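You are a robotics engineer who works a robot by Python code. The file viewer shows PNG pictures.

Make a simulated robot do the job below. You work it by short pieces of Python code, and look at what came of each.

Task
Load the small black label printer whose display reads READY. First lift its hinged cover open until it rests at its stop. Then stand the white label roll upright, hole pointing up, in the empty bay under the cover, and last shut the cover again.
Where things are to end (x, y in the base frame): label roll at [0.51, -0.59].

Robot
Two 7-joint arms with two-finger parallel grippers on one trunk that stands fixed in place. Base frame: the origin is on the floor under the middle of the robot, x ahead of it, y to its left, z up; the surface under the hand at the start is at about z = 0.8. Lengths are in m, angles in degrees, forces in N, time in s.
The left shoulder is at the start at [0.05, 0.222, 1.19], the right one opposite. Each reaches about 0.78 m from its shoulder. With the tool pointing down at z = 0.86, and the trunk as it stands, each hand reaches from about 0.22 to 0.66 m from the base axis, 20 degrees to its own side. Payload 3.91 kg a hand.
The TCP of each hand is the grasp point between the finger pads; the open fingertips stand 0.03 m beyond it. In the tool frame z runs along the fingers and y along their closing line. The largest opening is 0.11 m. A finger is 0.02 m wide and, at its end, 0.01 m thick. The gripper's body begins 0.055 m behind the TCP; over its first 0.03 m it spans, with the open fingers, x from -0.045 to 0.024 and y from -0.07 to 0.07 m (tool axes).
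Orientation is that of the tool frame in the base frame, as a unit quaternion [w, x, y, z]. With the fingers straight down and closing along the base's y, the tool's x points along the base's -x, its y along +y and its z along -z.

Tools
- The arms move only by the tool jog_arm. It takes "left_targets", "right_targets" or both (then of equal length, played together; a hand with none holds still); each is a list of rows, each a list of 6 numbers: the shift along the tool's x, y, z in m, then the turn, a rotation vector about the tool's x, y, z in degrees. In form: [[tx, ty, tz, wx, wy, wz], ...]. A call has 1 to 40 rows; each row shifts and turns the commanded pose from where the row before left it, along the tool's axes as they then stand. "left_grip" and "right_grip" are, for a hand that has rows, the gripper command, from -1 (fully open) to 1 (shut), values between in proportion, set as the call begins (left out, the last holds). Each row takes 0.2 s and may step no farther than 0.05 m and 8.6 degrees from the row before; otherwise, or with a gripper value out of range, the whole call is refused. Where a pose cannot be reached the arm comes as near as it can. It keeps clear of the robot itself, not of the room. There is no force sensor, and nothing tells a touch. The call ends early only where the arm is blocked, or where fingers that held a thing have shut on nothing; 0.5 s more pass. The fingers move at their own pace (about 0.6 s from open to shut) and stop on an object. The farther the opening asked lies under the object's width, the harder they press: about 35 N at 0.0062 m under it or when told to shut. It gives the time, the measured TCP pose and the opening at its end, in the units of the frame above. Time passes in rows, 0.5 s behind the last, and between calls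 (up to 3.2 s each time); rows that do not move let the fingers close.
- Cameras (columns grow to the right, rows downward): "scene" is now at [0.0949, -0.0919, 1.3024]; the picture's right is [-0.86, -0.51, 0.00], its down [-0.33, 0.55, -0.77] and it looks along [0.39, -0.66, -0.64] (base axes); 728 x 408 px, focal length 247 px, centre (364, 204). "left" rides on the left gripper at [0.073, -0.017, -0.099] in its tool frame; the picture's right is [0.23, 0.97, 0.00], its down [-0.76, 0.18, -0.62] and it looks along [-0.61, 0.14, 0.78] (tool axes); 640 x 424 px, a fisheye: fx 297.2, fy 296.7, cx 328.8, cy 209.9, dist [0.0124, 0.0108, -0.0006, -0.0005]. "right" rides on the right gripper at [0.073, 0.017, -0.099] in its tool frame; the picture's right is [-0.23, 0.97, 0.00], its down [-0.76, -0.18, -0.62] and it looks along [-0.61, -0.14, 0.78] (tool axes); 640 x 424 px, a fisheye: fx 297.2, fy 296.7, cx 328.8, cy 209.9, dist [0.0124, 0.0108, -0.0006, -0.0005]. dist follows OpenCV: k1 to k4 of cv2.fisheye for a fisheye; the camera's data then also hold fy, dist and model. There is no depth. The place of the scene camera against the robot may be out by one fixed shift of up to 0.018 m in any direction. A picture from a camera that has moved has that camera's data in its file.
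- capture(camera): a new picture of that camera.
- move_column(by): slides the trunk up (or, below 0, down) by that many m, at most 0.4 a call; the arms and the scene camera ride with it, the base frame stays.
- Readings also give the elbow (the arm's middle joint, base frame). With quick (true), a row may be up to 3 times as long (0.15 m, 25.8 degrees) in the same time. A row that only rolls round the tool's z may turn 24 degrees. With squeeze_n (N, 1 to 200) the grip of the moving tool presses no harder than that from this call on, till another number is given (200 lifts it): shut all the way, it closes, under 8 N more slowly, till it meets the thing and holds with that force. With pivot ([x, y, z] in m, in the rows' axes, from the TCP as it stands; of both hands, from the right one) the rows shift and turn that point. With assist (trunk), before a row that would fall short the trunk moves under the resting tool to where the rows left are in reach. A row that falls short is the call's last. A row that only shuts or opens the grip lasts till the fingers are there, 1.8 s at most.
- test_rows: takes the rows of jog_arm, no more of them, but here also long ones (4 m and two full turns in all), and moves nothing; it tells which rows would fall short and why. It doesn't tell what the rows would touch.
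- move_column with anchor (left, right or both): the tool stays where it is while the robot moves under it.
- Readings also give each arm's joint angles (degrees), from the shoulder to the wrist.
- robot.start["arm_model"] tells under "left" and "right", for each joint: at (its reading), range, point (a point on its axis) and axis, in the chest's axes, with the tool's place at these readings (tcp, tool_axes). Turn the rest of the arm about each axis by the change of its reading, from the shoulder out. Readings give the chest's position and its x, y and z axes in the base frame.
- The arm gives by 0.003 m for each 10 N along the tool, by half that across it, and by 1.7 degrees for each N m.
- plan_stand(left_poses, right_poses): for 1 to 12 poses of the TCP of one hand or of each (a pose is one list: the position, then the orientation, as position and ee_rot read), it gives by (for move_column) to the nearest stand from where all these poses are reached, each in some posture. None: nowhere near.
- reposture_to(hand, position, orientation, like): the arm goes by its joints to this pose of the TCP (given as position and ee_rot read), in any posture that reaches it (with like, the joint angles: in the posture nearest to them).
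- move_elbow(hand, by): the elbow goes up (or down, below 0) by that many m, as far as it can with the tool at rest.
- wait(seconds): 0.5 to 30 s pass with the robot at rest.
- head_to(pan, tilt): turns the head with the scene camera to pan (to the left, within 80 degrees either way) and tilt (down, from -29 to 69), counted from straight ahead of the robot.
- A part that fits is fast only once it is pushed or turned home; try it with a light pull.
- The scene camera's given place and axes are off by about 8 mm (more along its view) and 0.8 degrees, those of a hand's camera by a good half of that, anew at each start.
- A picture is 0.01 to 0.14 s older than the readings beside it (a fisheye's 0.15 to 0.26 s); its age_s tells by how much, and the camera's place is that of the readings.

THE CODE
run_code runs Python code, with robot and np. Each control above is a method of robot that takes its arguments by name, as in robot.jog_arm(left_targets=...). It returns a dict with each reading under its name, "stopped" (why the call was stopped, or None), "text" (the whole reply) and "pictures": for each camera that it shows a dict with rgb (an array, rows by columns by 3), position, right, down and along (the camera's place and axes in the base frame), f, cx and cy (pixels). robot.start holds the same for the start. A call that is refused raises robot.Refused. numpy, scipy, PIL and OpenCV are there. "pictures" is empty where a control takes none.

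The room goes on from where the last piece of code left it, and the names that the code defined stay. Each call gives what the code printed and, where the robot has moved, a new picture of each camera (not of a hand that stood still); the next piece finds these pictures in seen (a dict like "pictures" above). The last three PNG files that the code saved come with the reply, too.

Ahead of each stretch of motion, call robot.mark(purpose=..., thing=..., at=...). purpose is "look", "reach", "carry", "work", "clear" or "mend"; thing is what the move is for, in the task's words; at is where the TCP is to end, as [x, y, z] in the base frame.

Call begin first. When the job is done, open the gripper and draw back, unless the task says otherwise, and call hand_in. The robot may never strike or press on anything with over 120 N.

Request:
begin()

```text
The code runs in /workdir/runs/start0.
time: 0.0
left_position: [0.2785, -0.02, 1.3059]
left_ee_rot: [0.0, 0.0, 1.0, -0.001]
left_width: 0.11
left_joint angles: [139.0, 10.2, -84.7, 87.2, -41.2, 103.2, -94.6]
left_elbow: [0.2402, 0.2571, 1.4161]
right_position: [0.2243, -0.3352, 1.2188]
right_ee_rot: [0.001, 0.0, 1.0, 0.0]
right_width: 0.1098
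right_joint angles: [30.7, 115.5, 8.7, 126.1, -46.0, 106.6, -142.5]
right_elbow: [-0.0025, -0.4894, 1.3122]
trunk travel left (down, up): [-0.432, 0.05]
chest position: [-0.0002, 0.0004, 1.1913]
chest axes: [[1.0, 0.0, 0.0], [0.0, 1.0, 0.0], [0.0, 0.0, 1.0]]
head pan, tilt: [-59.2, 39.7]
at 0 s; pictures: scene, right, left
```

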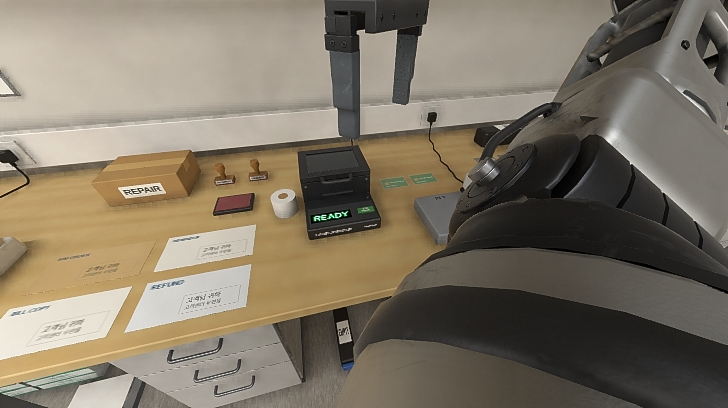

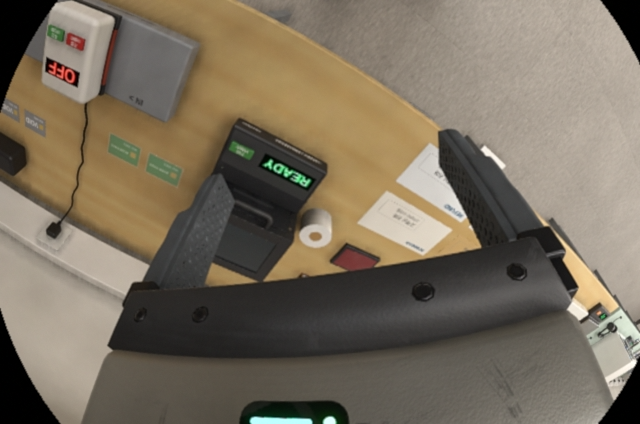

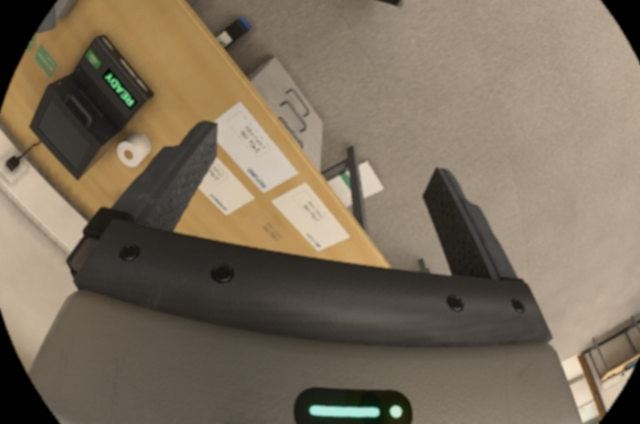

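```python
import cv2, json
from PIL import Image
s=robot.start
print(s.keys())
for k,v in s.items():
    if k not in('pictures',): print(k,v)
for c,p in s['pictures'].items():
    print(c,{k:(v if k!='rgb' else v.shape) for k,v in p.items()})
def crop(p,box,sc,name):
    im=Image.fromarray(p['rgb']).crop(box); im=im.resize((im.width*sc,im.height*sc),Image.BICUBIC); im.save(name)
P0=s['pictures']
crop(P0['scene'],(255,130,405,255),7,'a.png')
crop(P0['right'],(190,100,370,300),5,'b.png')
crop(P0['left'],(10,20,180,190),6,'c.png')
```

```text
dict_keys(['stopped', 'text', 'time', 'left_position', 'left_ee_rot', 'left_width', 'left_joint angles', 'left_elbow', 'right_position', 'right_ee_rot', 'right_width', 'right_joint angles', 'right_elbow', 'trunk travel left (down, up)', 'chest position', 'chest axes', 'head pan, tilt', 'pictures', 'arm_model'])
stopped None
text time: 0.0
left_position: [0.2785, -0.02, 1.3059]
left_ee_rot: [0.0, 0.0, 1.0, -0.001]
left_width: 0.11
left_joint angles: [139.0, 10.2, -84.7, 87.2, -41.2, 103.2, -94.6]
left_elbow: [0.2402, 0.2571, 1.4161]
right_position: [0.2243, -0.3352, 1.2188]
right_ee_rot: [0.001, 0.0, 1.0, 0.0]
right_width: 0.1098
right_joint angles: [30.7, 115.5, 8.7, 126.1, -46.0, 106.6, -142.5]
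right_elbow: [-0.0025, -0.4894, 1.3122]
trunk travel left (down, up): [-0.432, 0.05]
chest position: [-0.0002, 0.0004, 1.1913]
chest axes: [[1.0, 0.0, 0.0], [0.0, 1.0, 0.0], [0.0, 0.0, 1.0]]
head pan, tilt: [-59.2, 39.7]
time 0.0
left_position [0.2785, -0.02, 1.3059]
left_ee_rot [0.0, 0.0, 1.0, -0.001]
left_width 0.11
left_joint angles [139.0, 10.2, -84.7, 87.2, -41.2, 103.2, -94.6]
left_elbow [0.2402, 0.2571, 1.4161]
right_position [0.2243, -0.3352, 1.2188]
right_ee_rot [0.001, 0.0, 1.0, 0.0]
right_width 0.1098
right_joint angles [30.7, 115.5, 8.7, 126.1, -46.0, 106.6, -142.5]
right_elbow [-0.0025, -0.4894, 1.3122]
trunk travel left (down, up) [-0.432, 0.05]
chest position [-0.0002, 0.0004, 1.1913]
chest axes [[1.0, 0.0, 0.0], [0.0, 1.0, 0.0], [0.0, 0.0, 1.0]]
head pan, tilt [-59.2, 39.7]
arm_model {'left': {'at': [138.97, 10.23, -84.71, 87.17, -41.23, 103.24, -94.6], 'range': [[-66.0, 170.0], [-23.0, 147.0], [-147.0, 147.0], [2.0, 144.0], [-164.0, 164.0], [-115.0, 115.0], [-172.0, 172.0]], 'point': [[0.05, 0.1578, 0.0], [0.05, 0.2222, 0.0], [0.1077, 0.2381, 0.0663], [0.2432, 0.2555, 0.2248], [0.2633, 0.1706, 0.2607], [0.2786, -0.0193, 0.3058], [0.2786, -0.0194, 0.2508]], 'axis': [[0.0, -1.0, 0.0], [-0.7544, 0.0, 0.6565], [-0.646, -0.1777, -0.7424], [0.7619, -0.0908, -0.6413], [-0.0783, 0.9699, -0.2304], [0.9968, 0.0805, 0.0001], [-0.0002, 0.0013, 1.0]], 'slides': [False, False, False, False, False, False, False], 'tcp': [0.2786, -0.0196, 0.1158], 'tool_axes': [[-1.0, -0.0004, -0.0002], [-0.0003, 1.0, -0.0013], [0.0002, -0.0013, -1.0]]}, 'right': {'at': [30.73, 115.53, 8.75, 126.06, -45.98, 106.58, -142.47], 'range': [[-66.0, 170.0], [-23.0, 147.0], [-147.0, 147.0], [2.0, 144.0], [-164.0, 164.0], [-115.0, 115.0], [-172.0, 172.0]], 'point': [[0.05, -0.1578, 0.0], [0.05,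 -0.2222, 0.0], [0.0303, -0.3028, 0.0331], [0.0001, -0.4895, 0.1227], [0.0757, -0.4495, 0.1623], [0.2245, -0.3351, 0.2183], [0.2245, -0.3351, 0.1633]], 'axis': [[0.0, -1.0, 0.0], [-0.8596, 0.0, -0.511], [-0.2202, -0.9024, 0.3704], [-0.5865, 0.4259, 0.689], [0.7598, 0.5841, 0.2856], [-0.6094, 0.7928, -0.0003], [0.0005, 0.0, -1.0]], 'slides': [False, False, False, False, False, False, False], 'tcp': [0.2246, -0.3351, 0.0283], 'tool_axes': [[-1.0, -0.0002, -0.0005], [-0.0002, 1.0, 0.0], [0.0005, 0.0, -1.0]]}}
scene {'position': array([ 0.0949, -0.0919,  1.3024]), 'right': array([-0.8586, -0.5127,  0.    ]), 'down': array([-0.3276,  0.5486, -0.7692]), 'along': array([ 0.3944, -0.6604, -0.639 ]), 'f': 246.7, 'cx': 364.0, 'cy': 204.0, 'age_s': 0.024, 'rgb': (408, 728, 3)}
right {'position': array([ 0.1517, -0.3192,  1.317 ]), 'right': array([ 2.268e-01,  9.740e-01, -4.000e-04]), 'down': array([ 0.7614, -0.177 ,  0.6238]), 'along': array([ 0.6074, -0.1418, -0.7817]), 'f': 297.2, 'cx': 328.8, 'cy': 209.9, 'fy': 296.7, 'dist': array([ 0.0124,  0.0108, -0.0006, -0.0005]), 'model': 'fisheye', 'age_s': 0.212, 'rgb': (424, 640, 3)}
left {'position': array([ 0.2052, -0.0364,  1.406 ]), 'right': array([-0.2278,  0.9738, -0.0013]), 'down': array([0.7614, 0.1789, 0.6231]), 'along': array([ 0.6069,  0.1409, -0.7821]), 'f': 297.2, 'cx': 328.8, 'cy': 209.9, 'fy': 296.7, 'dist': array([ 0.0124,  0.0108, -0.0006, -0.0005]), 'model': 'fisheye', 'age_s': 0.245, 'rgb': (424, 640, 3)}
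at 0 s; pictures: a.png, b.png, c.png
```

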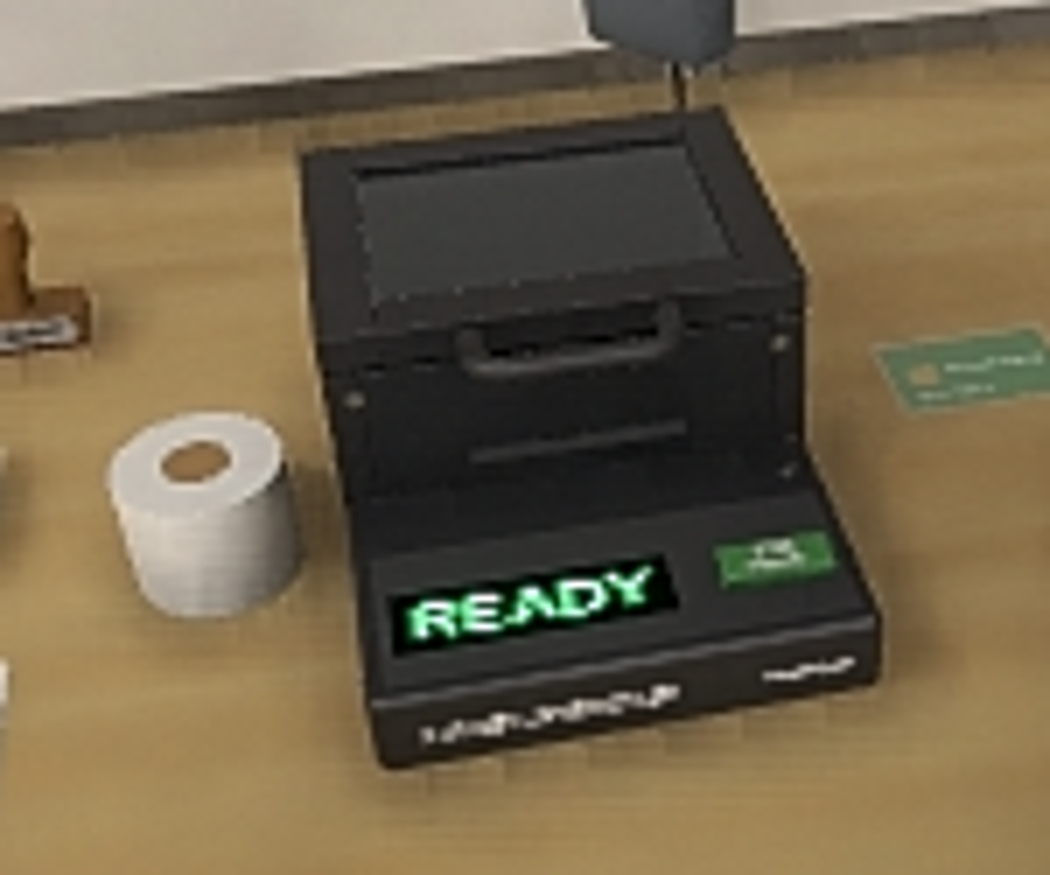

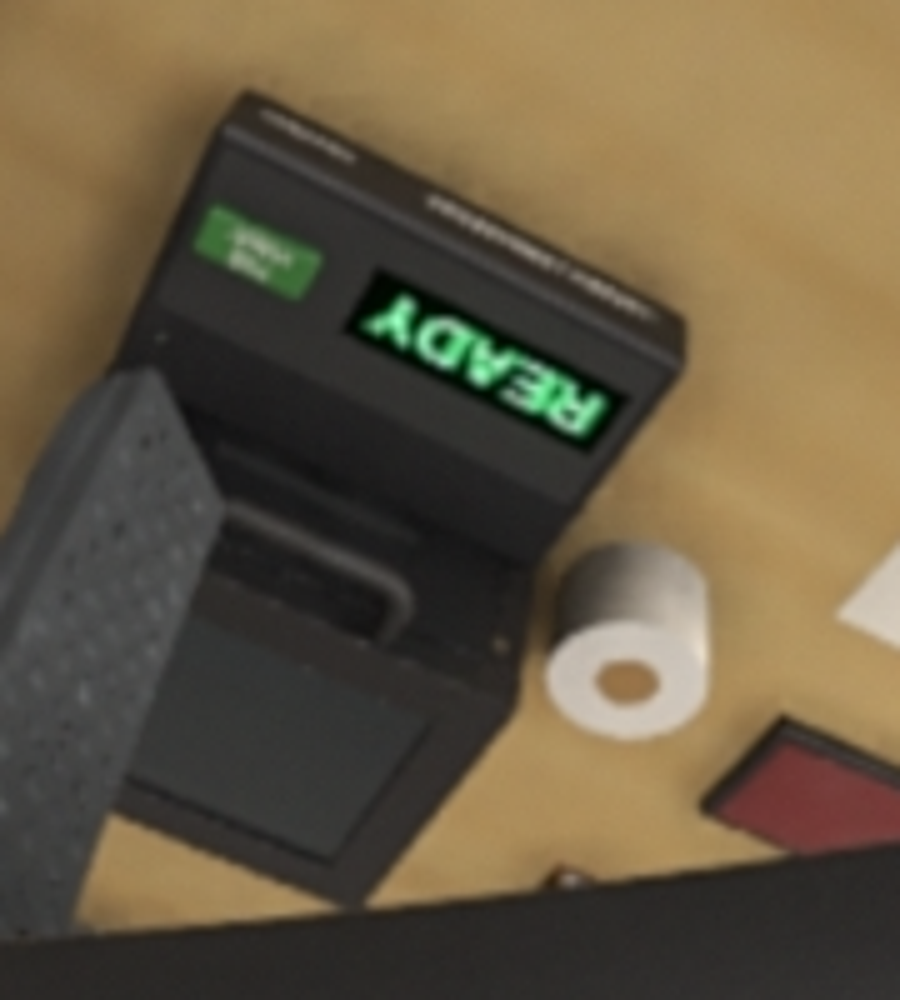

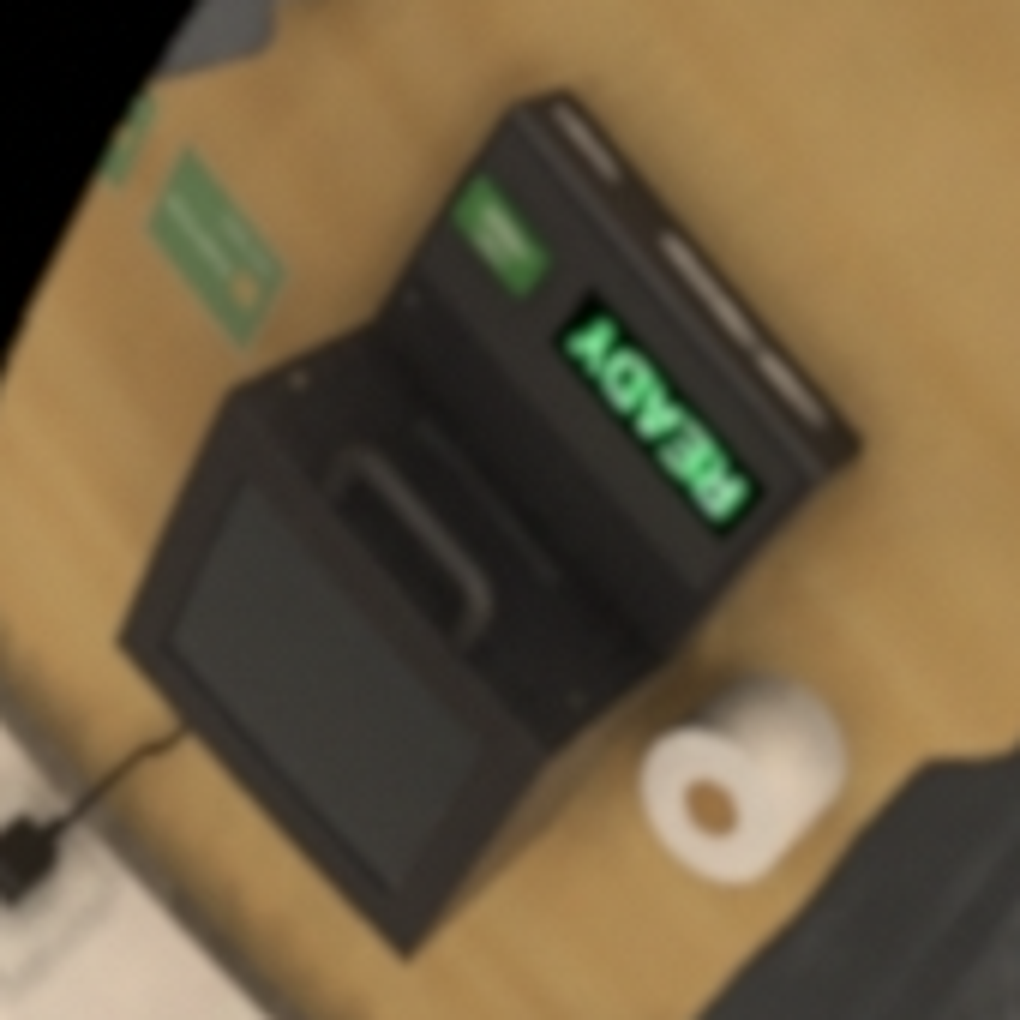

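```python
from scipy.spatial.transform import Rotation as Rot
from scipy.optimize import least_squares
np.set_printoptions(precision=4,suppress=True,linewidth=150)
def ray(p,u,v):
    if p.get('model')=='fisheye':
        K=np.array([[p['f'],0,p['cx']],[0,p['fy'],p['cy']],[0,0,1]])
        x=(u-p['cx'])/p['f']; y=(v-p['cy'])/p['fy']; td=np.hypot(x,y); k=p['dist']; t=td
        for _ in range(20): t=td/(1+k[0]*t**2+k[1]*t**4+k[2]*t**6+k[3]*t**8)
        d=np.array([np.sin(t)*x/td,np.sin(t)*y/td,np.cos(t)])
    else:
        d=np.array([(u-p['cx'])/p['f'],(v-p['cy'])/p['f'],1])
    d=d[0]*np.array(p['right'])+d[1]*np.array(p['down'])+d[2]*np.array(p['along'])
    return np.array(p['position']),d/np.linalg.norm(d)
def proj(p,X):
    d=np.array(X)-p['position']; x,y,z=d@p['right'],d@p['down'],d@p['along']
    if p.get('model')=='fisheye':
        r=np.hypot(x,y); t=np.arctan2(r,z); k=p['dist']; td=t*(1+k[0]*t**2+k[1]*t**4+k[2]*t**6+k[3]*t**8)
        return np.array([p['cx']+p['f']*td*x/r,p['cy']+p['fy']*td*y/r])
    return np.array([p['cx']+p['f']*x/z,p['cy']+p['f']*y/z])
def tri(rs):
    A=np.zeros((3,3));b=np.zeros(3)
    for o,d in rs:
        M=np.eye(3)-np.outer(d,d);A+=M;b+=M@o
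    X=np.linalg.solve(A,b)
    return X,[float(np.round(np.linalg.norm(np.cross(X-o,d)),4)) for o,d in rs]
def onz(p,u,v,z):
    o,d=ray(p,u,v); return o+d*(z-o[2])/d[2]
cr={'scene':(255,130,7),'right':(190,100,5),'left':(10,20,6)}
pts={'BL':dict(scene=(300,153),right=(358,908),left=(408,960)),
'BR':dict(scene=(722,106),left=(117,638)),
'FL':dict(scene=(320,343),right=(517,705),left=(548,760)),
'FR':dict(scene=(803,275),left=(232,395)),
'roll':dict(scene=(196,461),right=(627,682),left=(711,806)),
'bFL':dict(scene=(385,770),right=(685,322),left=(862,440)),
'bFR':dict(scene=(880,682),right=(246,90),left=(562,88)),
'dTL':dict(scene=(390,597),right=(590,452),left=(725,537)),
'dBR':dict(scene=(680,607),right=(382,270),left=(590,295)),
'hL':dict(scene=(475,368),right=(403,595),left=(485,600)),
'hR':dict(scene=(672,345),right=(225,510),left=(355,455)),
'screwL':dict(scene=(354,400),right=(499,643),left=(576,698)),
'screwR':dict(scene=(780,342),left=(298,379)),
'screwRb':dict(scene=(788,470),right=(160,338),left=(411,297)),
'card':dict(scene=(924,373),left=(244,292)),
}
X0={}
for n,o in pts.items():
    rs=[ray(P0[c],cr[c][0]+uv[0]/cr[c][2],cr[c][1]+uv[1]/cr[c][2]) for c,uv in o.items()]
    X0[n],e=tri(rs); print(n,X0[n],e, tri(rs[1:])[0] if len(rs)==3 else '')
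```

```text
BL [ 0.6275 -0.5797  0.9264] [0.0102, 0.0069, 0.0079] [ 0.6468 -0.5947  0.9023]
BR [ 0.4817 -0.6936  0.9431] [0.0074, 0.0074] 
FL [ 0.5184 -0.4708  0.9277] [0.0082, 0.0055, 0.0066] [ 0.5298 -0.4781  0.9092]
FR [ 0.3803 -0.5914  0.9412] [0.0067, 0.0067] 
roll [ 0.5699 -0.4428  0.8681] [0.0089, 0.0053, 0.0075] [ 0.5827 -0.4498  0.8465]
bFL [ 0.4305 -0.3855  0.8216] [0.0065, 0.0033, 0.0061] [ 0.4358 -0.3891  0.8044]
bFR [ 0.2965 -0.5161  0.8256] [0.0049, 0.0035, 0.005] [ 0.2996 -0.5241  0.8076]
dTL [ 0.4588 -0.4285  0.8579] [0.0083, 0.0046, 0.0076] [ 0.4679 -0.4351  0.8357]
dBR [ 0.3657 -0.4812  0.8579] [0.0064, 0.0043, 0.0063] [ 0.3718 -0.4884  0.8387]
hL [ 0.4616 -0.4949  0.922 ] [0.0081, 0.0053, 0.0069] [ 0.4718 -0.5051  0.901 ]
hR [ 0.4052 -0.5412  0.9283] [0.0057, 0.0035, 0.0053] [ 0.4124 -0.5502  0.9124]
screwL [ 0.5098 -0.4767  0.9002] [0.0085, 0.0054, 0.0071] [ 0.5211 -0.4855  0.879 ]
screwR [ 0.3834 -0.5807  0.9158] [0.0057, 0.0057] 
screwRb [ 0.3687 -0.5701  0.8616] [0.0066, 0.0045, 0.0065] [ 0.3763 -0.5847  0.837 ]
card [ 0.3765 -0.7041  0.8293] [0.0061, 0.0061]
at 0 s; pictures: none, as the robot has not moved
```

```python
def cap(c,n=6):
    ps=[robot.capture(camera=c)['pictures'][c] for _ in range(n)]
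    p=dict(ps[-1]); p['rgb']=np.clip(np.mean([q['rgb'].astype(float) for q in ps],0)+.5,0,255).astype(np.uint8); return p
A0={c:cap(c) for c in('scene','right','left')}
from PIL import ImageDraw
def crop(p,box,sc,name,gam=1.0,marks=None,lines=None):
    a=p['rgb']
    if gam!=1: a=(255*(a/255.)**gam).astype(np.uint8)
    im=Image.fromarray(a).crop(box); im=im.resize((im.width*sc,im.height*sc),Image.BICUBIC)
    d=ImageDraw.Draw(im)
    f=lambda X:tuple((proj(p,X)-np.array(box[:2]))*sc)
    for X in (marks if marks is not None else []):
        u,v=f(X); d.ellipse([u-3,v-3,u+3,v+3],outline=(255,0,0))
    for L in (lines if lines is not None else []):
        q=[]
        for a_,b_ in zip(L[:-1],L[1:]):
            q+=[f(np.array(a_)+(np.array(b_)-a_)*t) for t in np.linspace(0,1,8)]
        d.line(q,fill=(255,0,0),width=1)
    im.save(name)
crop(A0['scene'],(100,130,460,350),4,'a.png')
crop(A0['right'],(290,130,490,290),6,'b.png')
crop(A0['left'],(180,90,370,260),6,'c.png')
for c in A0: print(A0[c]['position'],A0[c]['along'])
```

```text
[ 0.0949 -0.0919  1.3024] [ 0.3944 -0.6604 -0.639 ]
[ 0.1517 -0.3192  1.317 ] [ 0.6074 -0.1418 -0.7817]
[ 0.2052 -0.0364  1.406 ] [ 0.6069  0.1409 -0.7821]
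at 0 s; pictures: a.png, b.png, c.png
```

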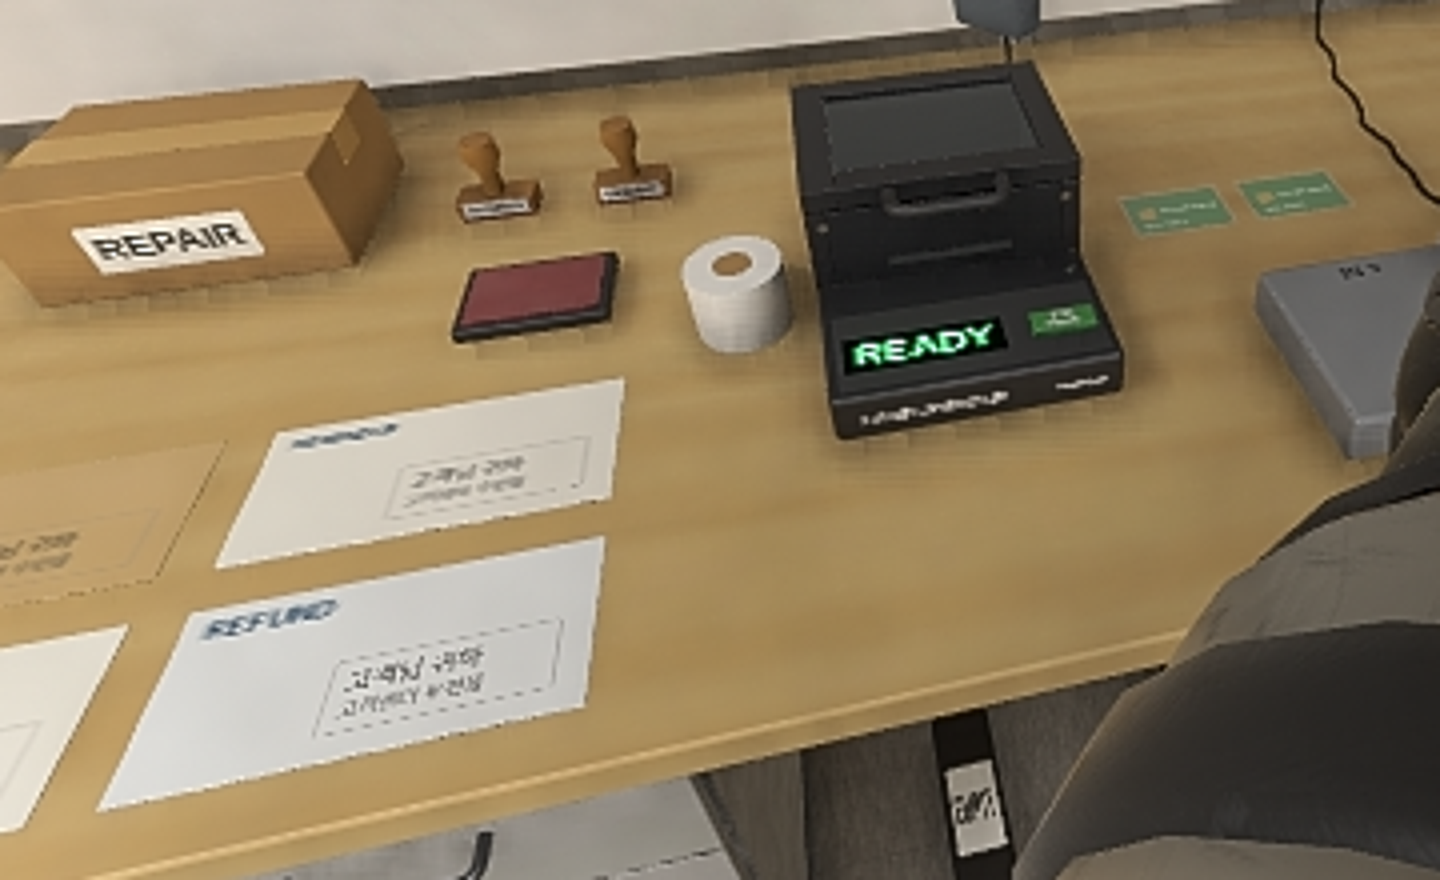

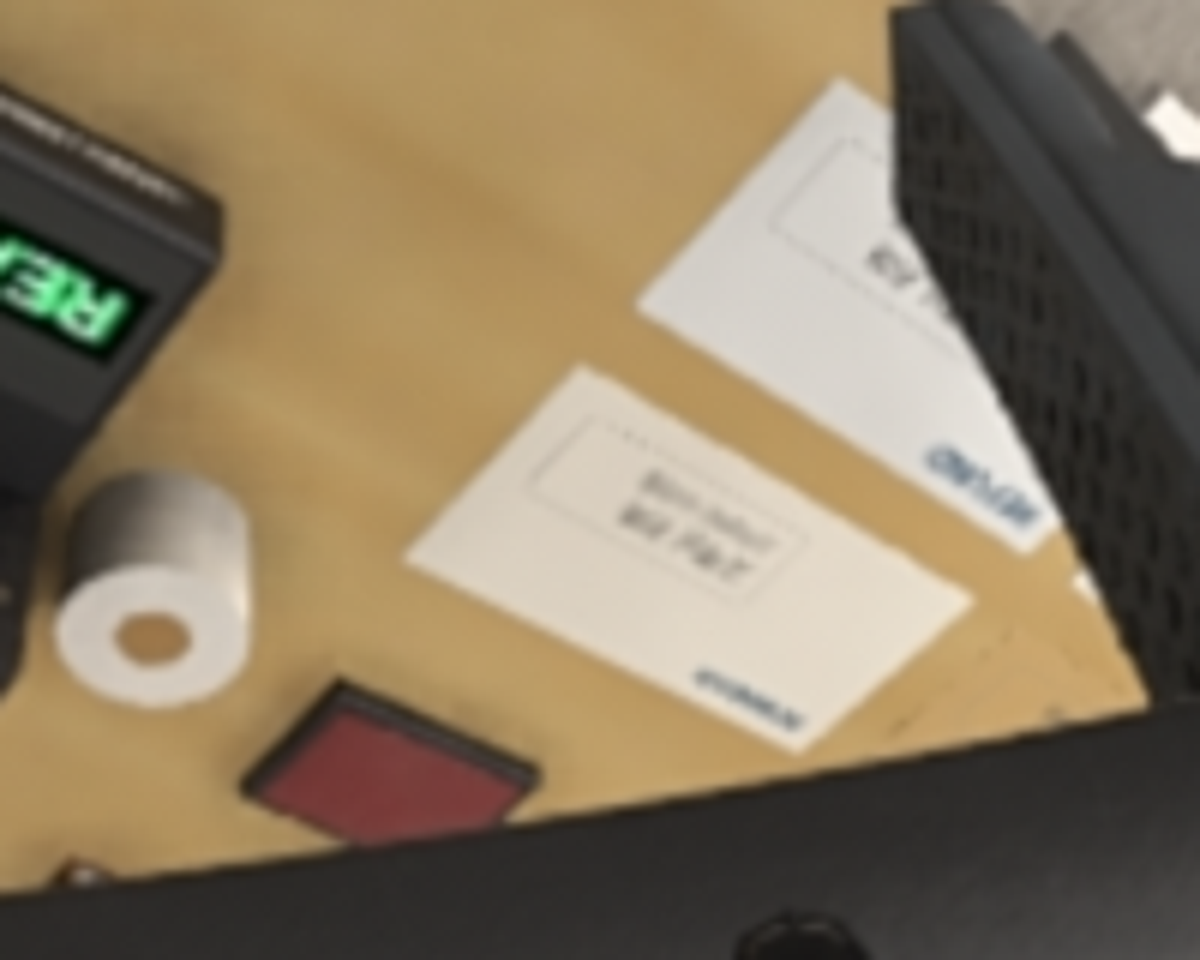

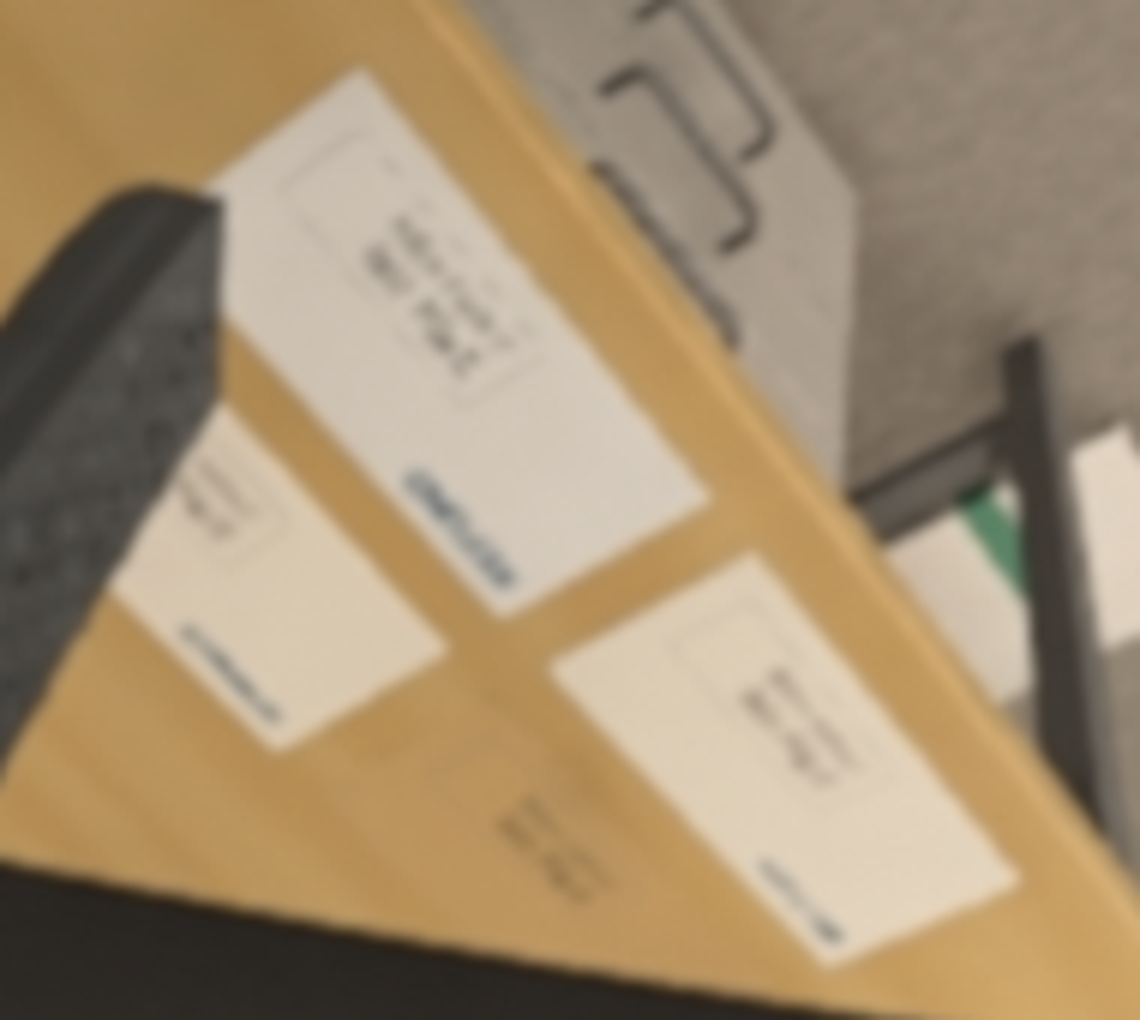

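```python
crop(A0['scene'],(310,60,460,200),7,'d.png',0.7)
crop(A0['right'],(30,20,220,260),5,'e.png',0.8)
crop(A0['scene'],(290,140,390,245),10,'f.png',0.5)
```

```text
at 0 s; pictures: d.png, e.png, f.png
```

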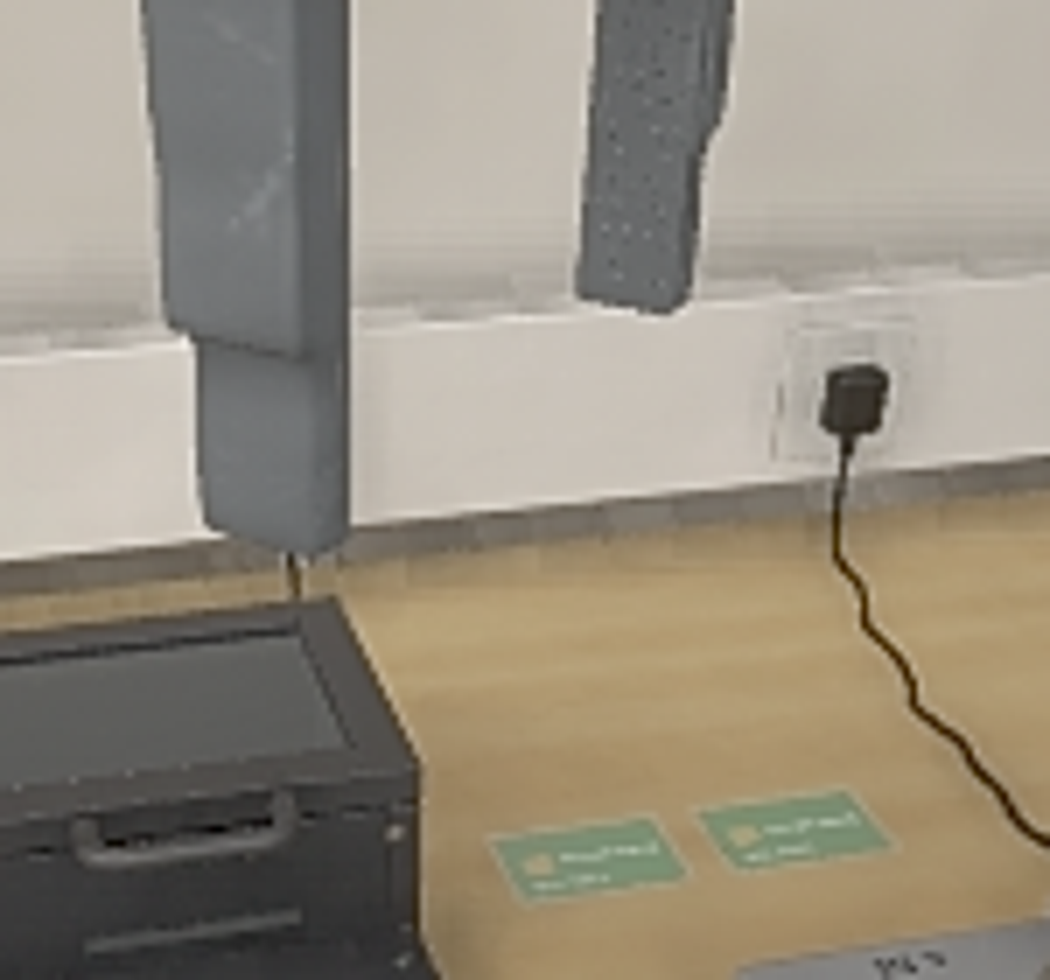

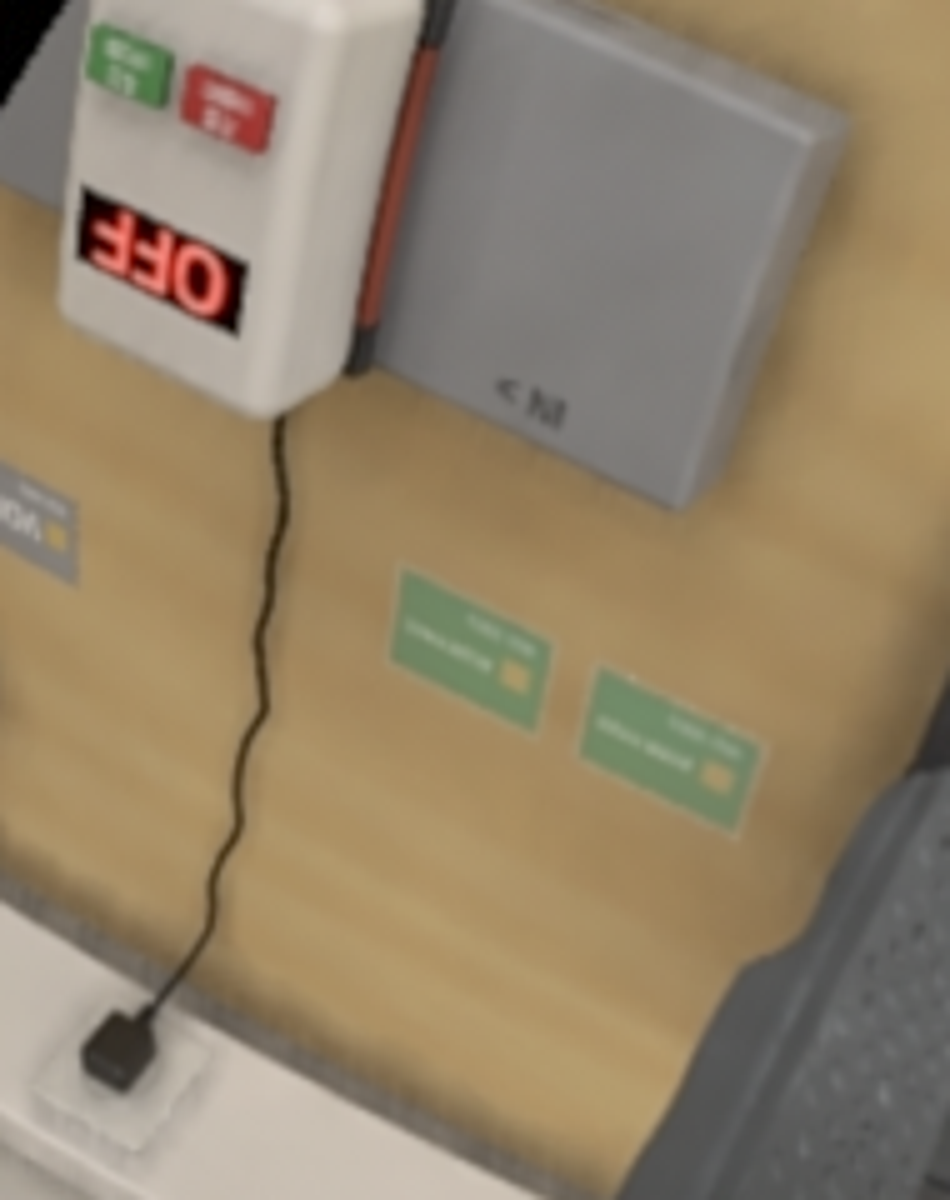

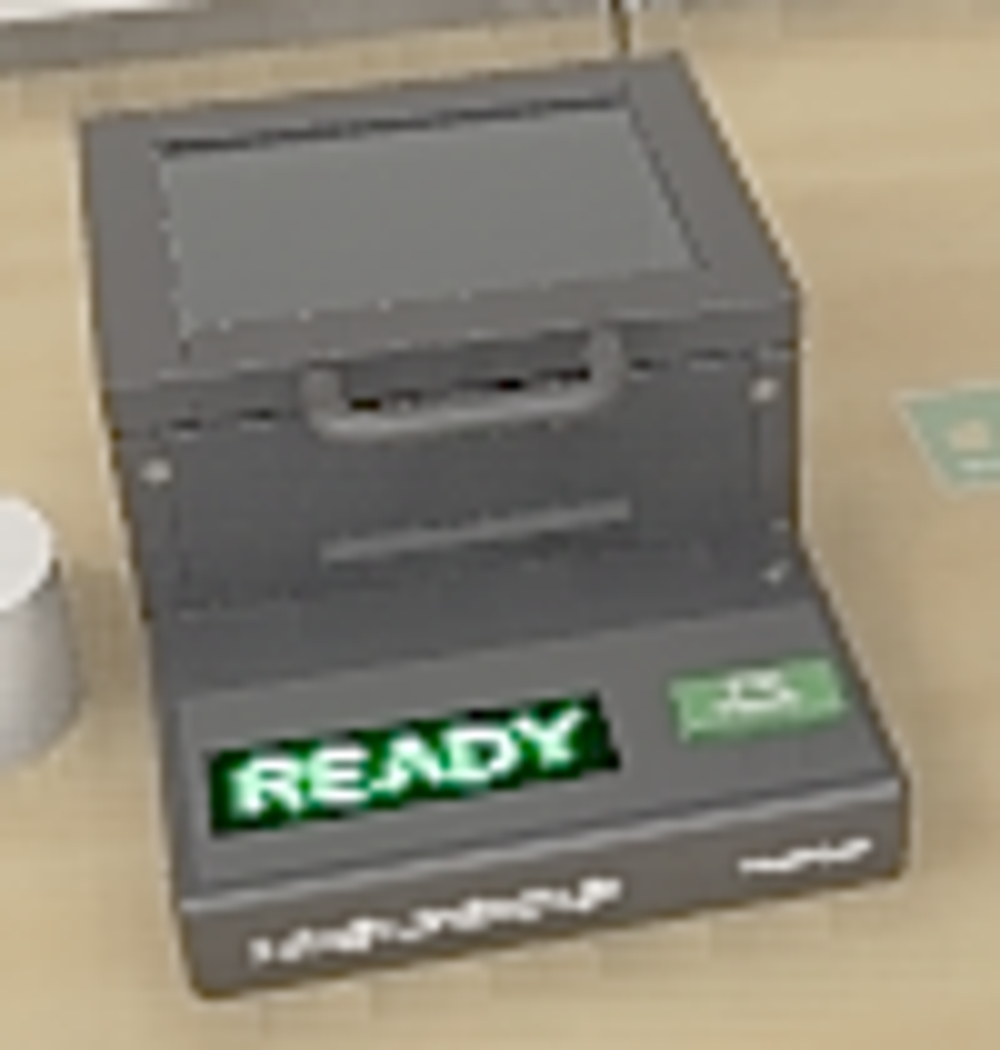

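```python
views={'s0':('scene',A0['scene']),'r0':('right',A0['right']),'l0':('left',A0['left'])}
obs=[]
def add(view,org,sc,d,sig=0.6):
    for n,uv in d.items(): obs.append((view,n,np.array(org)+np.array(uv)/sc,sig))
for n,o in pts.items():
    for c,uv in o.items(): add(c[0]+'0',cr[c][:2],cr[c][2],{n:uv},1.5 if n in('hL','hR','bFL','bFR') else 0.6)
add('s0',(100,130),4,dict(e1BR=(625,378),e1BL=(276,432),e1FL=(215,569),e1FR=(611,497),e2BR=(606,536),e2BL=(191,613),e2FL=(97,811),e2FR=(584,704),e3BR=(128,624),e3FR=(21,828)))
add('r0',(290,130),6,dict(e1BR=(403,558),e1BL=(798,755),e1FL=(975,600),e1FR=(581,363),e2BR=(635,304),e2BL=(1028,556),e2FR=(839,75)))
add('l0',(180,90),6,dict(e1BL=(277,755),e1FL=(452,650),e2BL=(503,621),e2FL=(713,497),e2FR=(362,66),e3BR=(547,666),e3FR=(753,549)))
add('s0',(310,60),7,dict(c1BL=(490,838),c1BR=(655,816),c1FR=(690,877),c1FL=(523,903),c2BL=(694,811),c2BR=(850,789),c2FR=(895,847),c2FL=(733,871),plug=(855,400)))
add('r0',(30,20),5,dict(c1BL=(737,835),c1BR=(577,755),c1FR=(598,664),c1FL=(764,745),c2BL=(537,735),c2BR=(389,660),c2FR=(401,566),c2FL=(554,640),card=(717,777),plug=(119,1051)))
add('l0',(10,20),6,dict(c1BL=(246,353),c1BR=(146,222),c1FR=(187,143),c1FL=(289,270)))
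add('s0',(310,60),7,dict(tipfar=(628,305),tipnear=(275,535)),2.0)
fixed={'tipfar':np.array([0.2243,-0.3352-0.055,1.2188-0.03]),'tipnear':np.array([0.2243,-0.3352+0.06,1.2188-0.03])}
def corr(p,x):
    q=dict(p); B=np.array([p['right'],p['down'],p['along']]).T
    q['position']=p['position']+B@x[:3]; B2=B@Rot.from_rotvec(x[3:6]).as_matrix()
    q['right'],q['down'],q['along']=B2.T; return q
cams=['scene','right','left']
def BA(extra=None):
    names=sorted({o[1] for o in obs if o[1] not in fixed and sum(q[1]==o[1] for q in obs)>1})
    Xi=[tri([ray(views[o[0]][1],*o[2]) for o in obs if o[1]==n])[0] for n in names]
    def res(x):
        C={c:x[6*i:6*i+6] for i,c in enumerate(cams)}; zt=x[18]
        X=dict(zip(names,x[19:].reshape(-1,3))); X.update(fixed)
        V={k:corr(p,C[c]) for k,(c,p) in views.items()}
        r=[(proj(V[v],X[n])-uv)/sg for v,n,uv,sg in obs if n in X]
        r+=[C['scene'][:3]/0.010,C['scene'][3:]/np.radians(.6)]
        for c in('right','left'): r+=[C[c][:3]/0.003,C[c][3:]/np.radians(.35)]
        r+=[[(X[n][2]-zt)/0.0007] for n in names if n[:2] in('e1','e2','e3','c1','c2','ca')]
        r+=[[(zt-0.8)/0.01]]
        if extra: r+=extra(X,C)
        return np.concatenate(r)
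    sol=least_squares(res,np.r_[np.zeros(18),0.8,np.ravel(Xi)],loss='soft_l1',x_scale=0.01)
    x=sol.x; C={c:x[6*i:6*i+6] for i,c in enumerate(cams)}
    print('cost',sol.cost,len(sol.fun),'table',x[18])
    for c in cams: print(c,C[c][:3],np.degrees(C[c][3:]))
    return C,dict(zip(names,x[19:].reshape(-1,3))),x[18]
C,X,zt=BA()
for n in X: print(n,X[n])
print(np.linalg.norm(X['c1BL']-X['c1BR']),np.linalg.norm(X['c1BL']-X['c1FL']))
for a,b in(('FL','FR'),('BL','BR'),('bFL','bFR'),('BL','FL'),('BR','FR'),('screwL','screwR'),('BL','bFL')):
    d=X[a]-X[b]; print(a,b,np.linalg.norm(d[:2]),np.degrees(np.arctan2(d[1],d[0])))
print(np.mean([X[k] for k in('FL','FR','BL','BR')],0))
```

```text
cost 11.951544339562773 218 table 0.8029188263998395
scene [-0.0021  0.0101  0.0009] [-0.2309  0.0445 -0.5088]
right [0.0004 0.0003 0.0002] [-0.1274  0.1846 -0.5113]
left [-0.0001  0.0011  0.0009] [-0.1591 -0.2363  0.2306]
BL [ 0.6356 -0.5831  0.9163]
BR [ 0.4953 -0.7178  0.9198]
FL [ 0.5249 -0.473   0.9172]
FR [ 0.3901 -0.6125  0.917 ]
bFL [ 0.4365 -0.3878  0.8069]
bFR [ 0.3012 -0.5244  0.8073]
c1BL [ 0.4139 -0.7322  0.8029]
c1BR [ 0.352  -0.7932  0.8029]
c1FL [ 0.3752 -0.6942  0.8029]
c1FR [ 0.3157 -0.7555  0.8029]
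c2BL [ 0.3372 -0.8096  0.8029]
c2BR [ 0.2764 -0.8714  0.8029]
c2FL [ 0.2981 -0.7714  0.8029]
c2FR [ 0.2385 -0.8334  0.8029]
card [ 0.3841 -0.7265  0.8029]
dBR [ 0.371  -0.4862  0.8431]
dTL [ 0.4658 -0.4319  0.8435]
e1BL [ 0.7609 -0.2003  0.8029]
e1BR [ 0.6057 -0.3548  0.8029]
e1FL [ 0.6824 -0.1237  0.8028]
e1FR [ 0.5286 -0.2782  0.8029]
e2BL [ 0.6625 -0.1021  0.8029]
e2BR [ 0.5074 -0.2568  0.8029]
e2FL [ 0.584  -0.0252  0.8029]
e2FR [ 0.4308 -0.18    0.803 ]
e3BR [ 0.683  -0.0808  0.8029]
e3FR [ 0.6052 -0.0037  0.803 ]
hL [ 0.4689 -0.4998  0.9092]
hR [ 0.4116 -0.5468  0.9165]
plug [ 0.3838 -1.1347  0.9034]
roll [ 0.5776 -0.445   0.856 ]
screwL [ 0.5172 -0.4803  0.8878]
screwR [ 0.3933 -0.6016  0.8903]
screwRb [ 0.3757 -0.5799  0.8442]
0.0868772146811721 0.05425251914018241
FL FR 0.19396801014862186 45.98469480236088
BL BR 0.19452551159927892 43.81817014197536
bFL bFR 0.19225271257357324 45.26740138764288
BL FL 0.15614676433601246 -44.82559108094133
BR FR 0.14880049608929977 -45.0267434453158
screwL screwR 0.17346159956326113 44.38571343982405
BL bFL 0.2788865539081689 -44.436107264126015
[ 0.5115 -0.5966  0.9176]
at 0 s; pictures: none, as the robot has not moved
```

```python
ea=np.array([1,-1,0])/2**.5; eb=np.array([1,1,0])/2**.5; ez=np.array([0,0,1.])
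E=np.array([ea,eb,ez]).T
W=lambda a,b,z:E@np.array([a,b,z]); L=lambda X:E.T@np.array(X)
for n in('FL','FR','BL','BR','hL','hR','roll','screwL','screwR','screwRb','bFL','bFR'): print(n,L(X[n]))
def q2R(q): return Rot.from_quat([q[1],q[2],q[3],q[0]])
def R2q(R): q=R.as_quat(); return [q[3],q[0],q[1],q[2]]
def Rh(phi):
    p=np.radians(phi); z=np.cos(p)*ea-np.sin(p)*ez; x=eb
    return Rot.from_matrix(np.array([x,np.cross(z,x),z]).T)
def Rr(tilt,yaw=0,sgn=1):
    t=np.radians(tilt); z=np.sin(t)*ea-np.cos(t)*ez; x=sgn*(np.cos(t)*ea+np.sin(t)*ez)
    return Rot.from_euler('z',yaw,degrees=True)*Rot.from_matrix(np.array([x,np.cross(z,x),z]).T)
def torows(p0,poses):
    rows=[];p,R=p0
    for q,S in poses:
        rows.append([float(v) for v in np.r_[R.inv().apply(q-p),(R.inv()*S).as_rotvec(degrees=True)]]); p,R=q,S
    return rows
cur=(np.array(s['right_position']),q2R(s['right_ee_rot']))
hinge=np.array([0.860,0.906]); bar=np.array([0.682,0.911]); bc=-0.060
def barat(th):
    t=np.radians(th); d=bar-hinge
    return hinge+np.array([d[0]*np.cos(t)+d[1]*np.sin(t),-d[0]*np.sin(t)+d[1]*np.cos(t)])
def hpose(th,phi,back=0.018,up=0):
    a,z=barat(th); R=Rh(phi); return (W(a,bc,z)+R.apply([0,up,-back]),R)
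ps=[hpose(0,30,0.08),hpose(0,30)]+[hpose(t,30+10*t/110) for t in range(10,121,10)]
print(robot.test_rows(right_targets=torows(cur,ps))['text'])
for sg in(1,-1):
    ps2=ps[:12]+[hpose(100,39,0.1),(W(.69,.094,.94),Rr(25,0,sg)),(W(.72,.094,.855),Rr(25,0,sg)),(W(.72,.094,.98),Rr(25,0,sg)),(W(.78,-.06,.98),Rr(25,0,sg)),(W(.78,-.06,.89),Rr(25,0,sg))]
    print(robot.test_rows(right_targets=torows(cur,ps2))['text'])
```

```text
FL [0.7056 0.0367 0.9172]
FR [ 0.7089 -0.1573  0.917 ]
BL [0.8618 0.0371 0.9163]
BR [ 0.8577 -0.1573  0.9198]
hL [ 0.685  -0.0219  0.9092]
hR [ 0.6777 -0.0956  0.9165]
roll [0.7231 0.0938 0.856 ]
screwL [0.7053 0.0261 0.8878]
screwR [ 0.7035 -0.1473  0.8903]
screwRb [ 0.6757 -0.1444  0.8442]
bFL [0.5829 0.0344 0.8069]
bFR [ 0.5838 -0.1579  0.8073]
right hand would fall short: row 1, 2, 3, 14 (row 1: joint 5 at its end (1 is at the shoulder); short by 0.053 m and 22.0 degrees; no clear posture reaches the last pose from here; with assist the robot looks for a place from which the rows are in reach)
right hand would fall short: row 1, 2, 3 (row 1: joint 5 at its end (1 is at the shoulder); short by 0.053 m and 22.0 degrees; another posture of the arm reaches the last pose; with assist the robot looks for a place from which the rows are in reach)
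right hand would fall short: row 1, 2, 3 (row 1: joint 5 at its end (1 is at the shoulder); short by 0.053 m and 22.0 degrees; another posture of the arm reaches the last pose; with assist the robot looks for a place from which the rows are in reach)
at 0 s; pictures: scene
```

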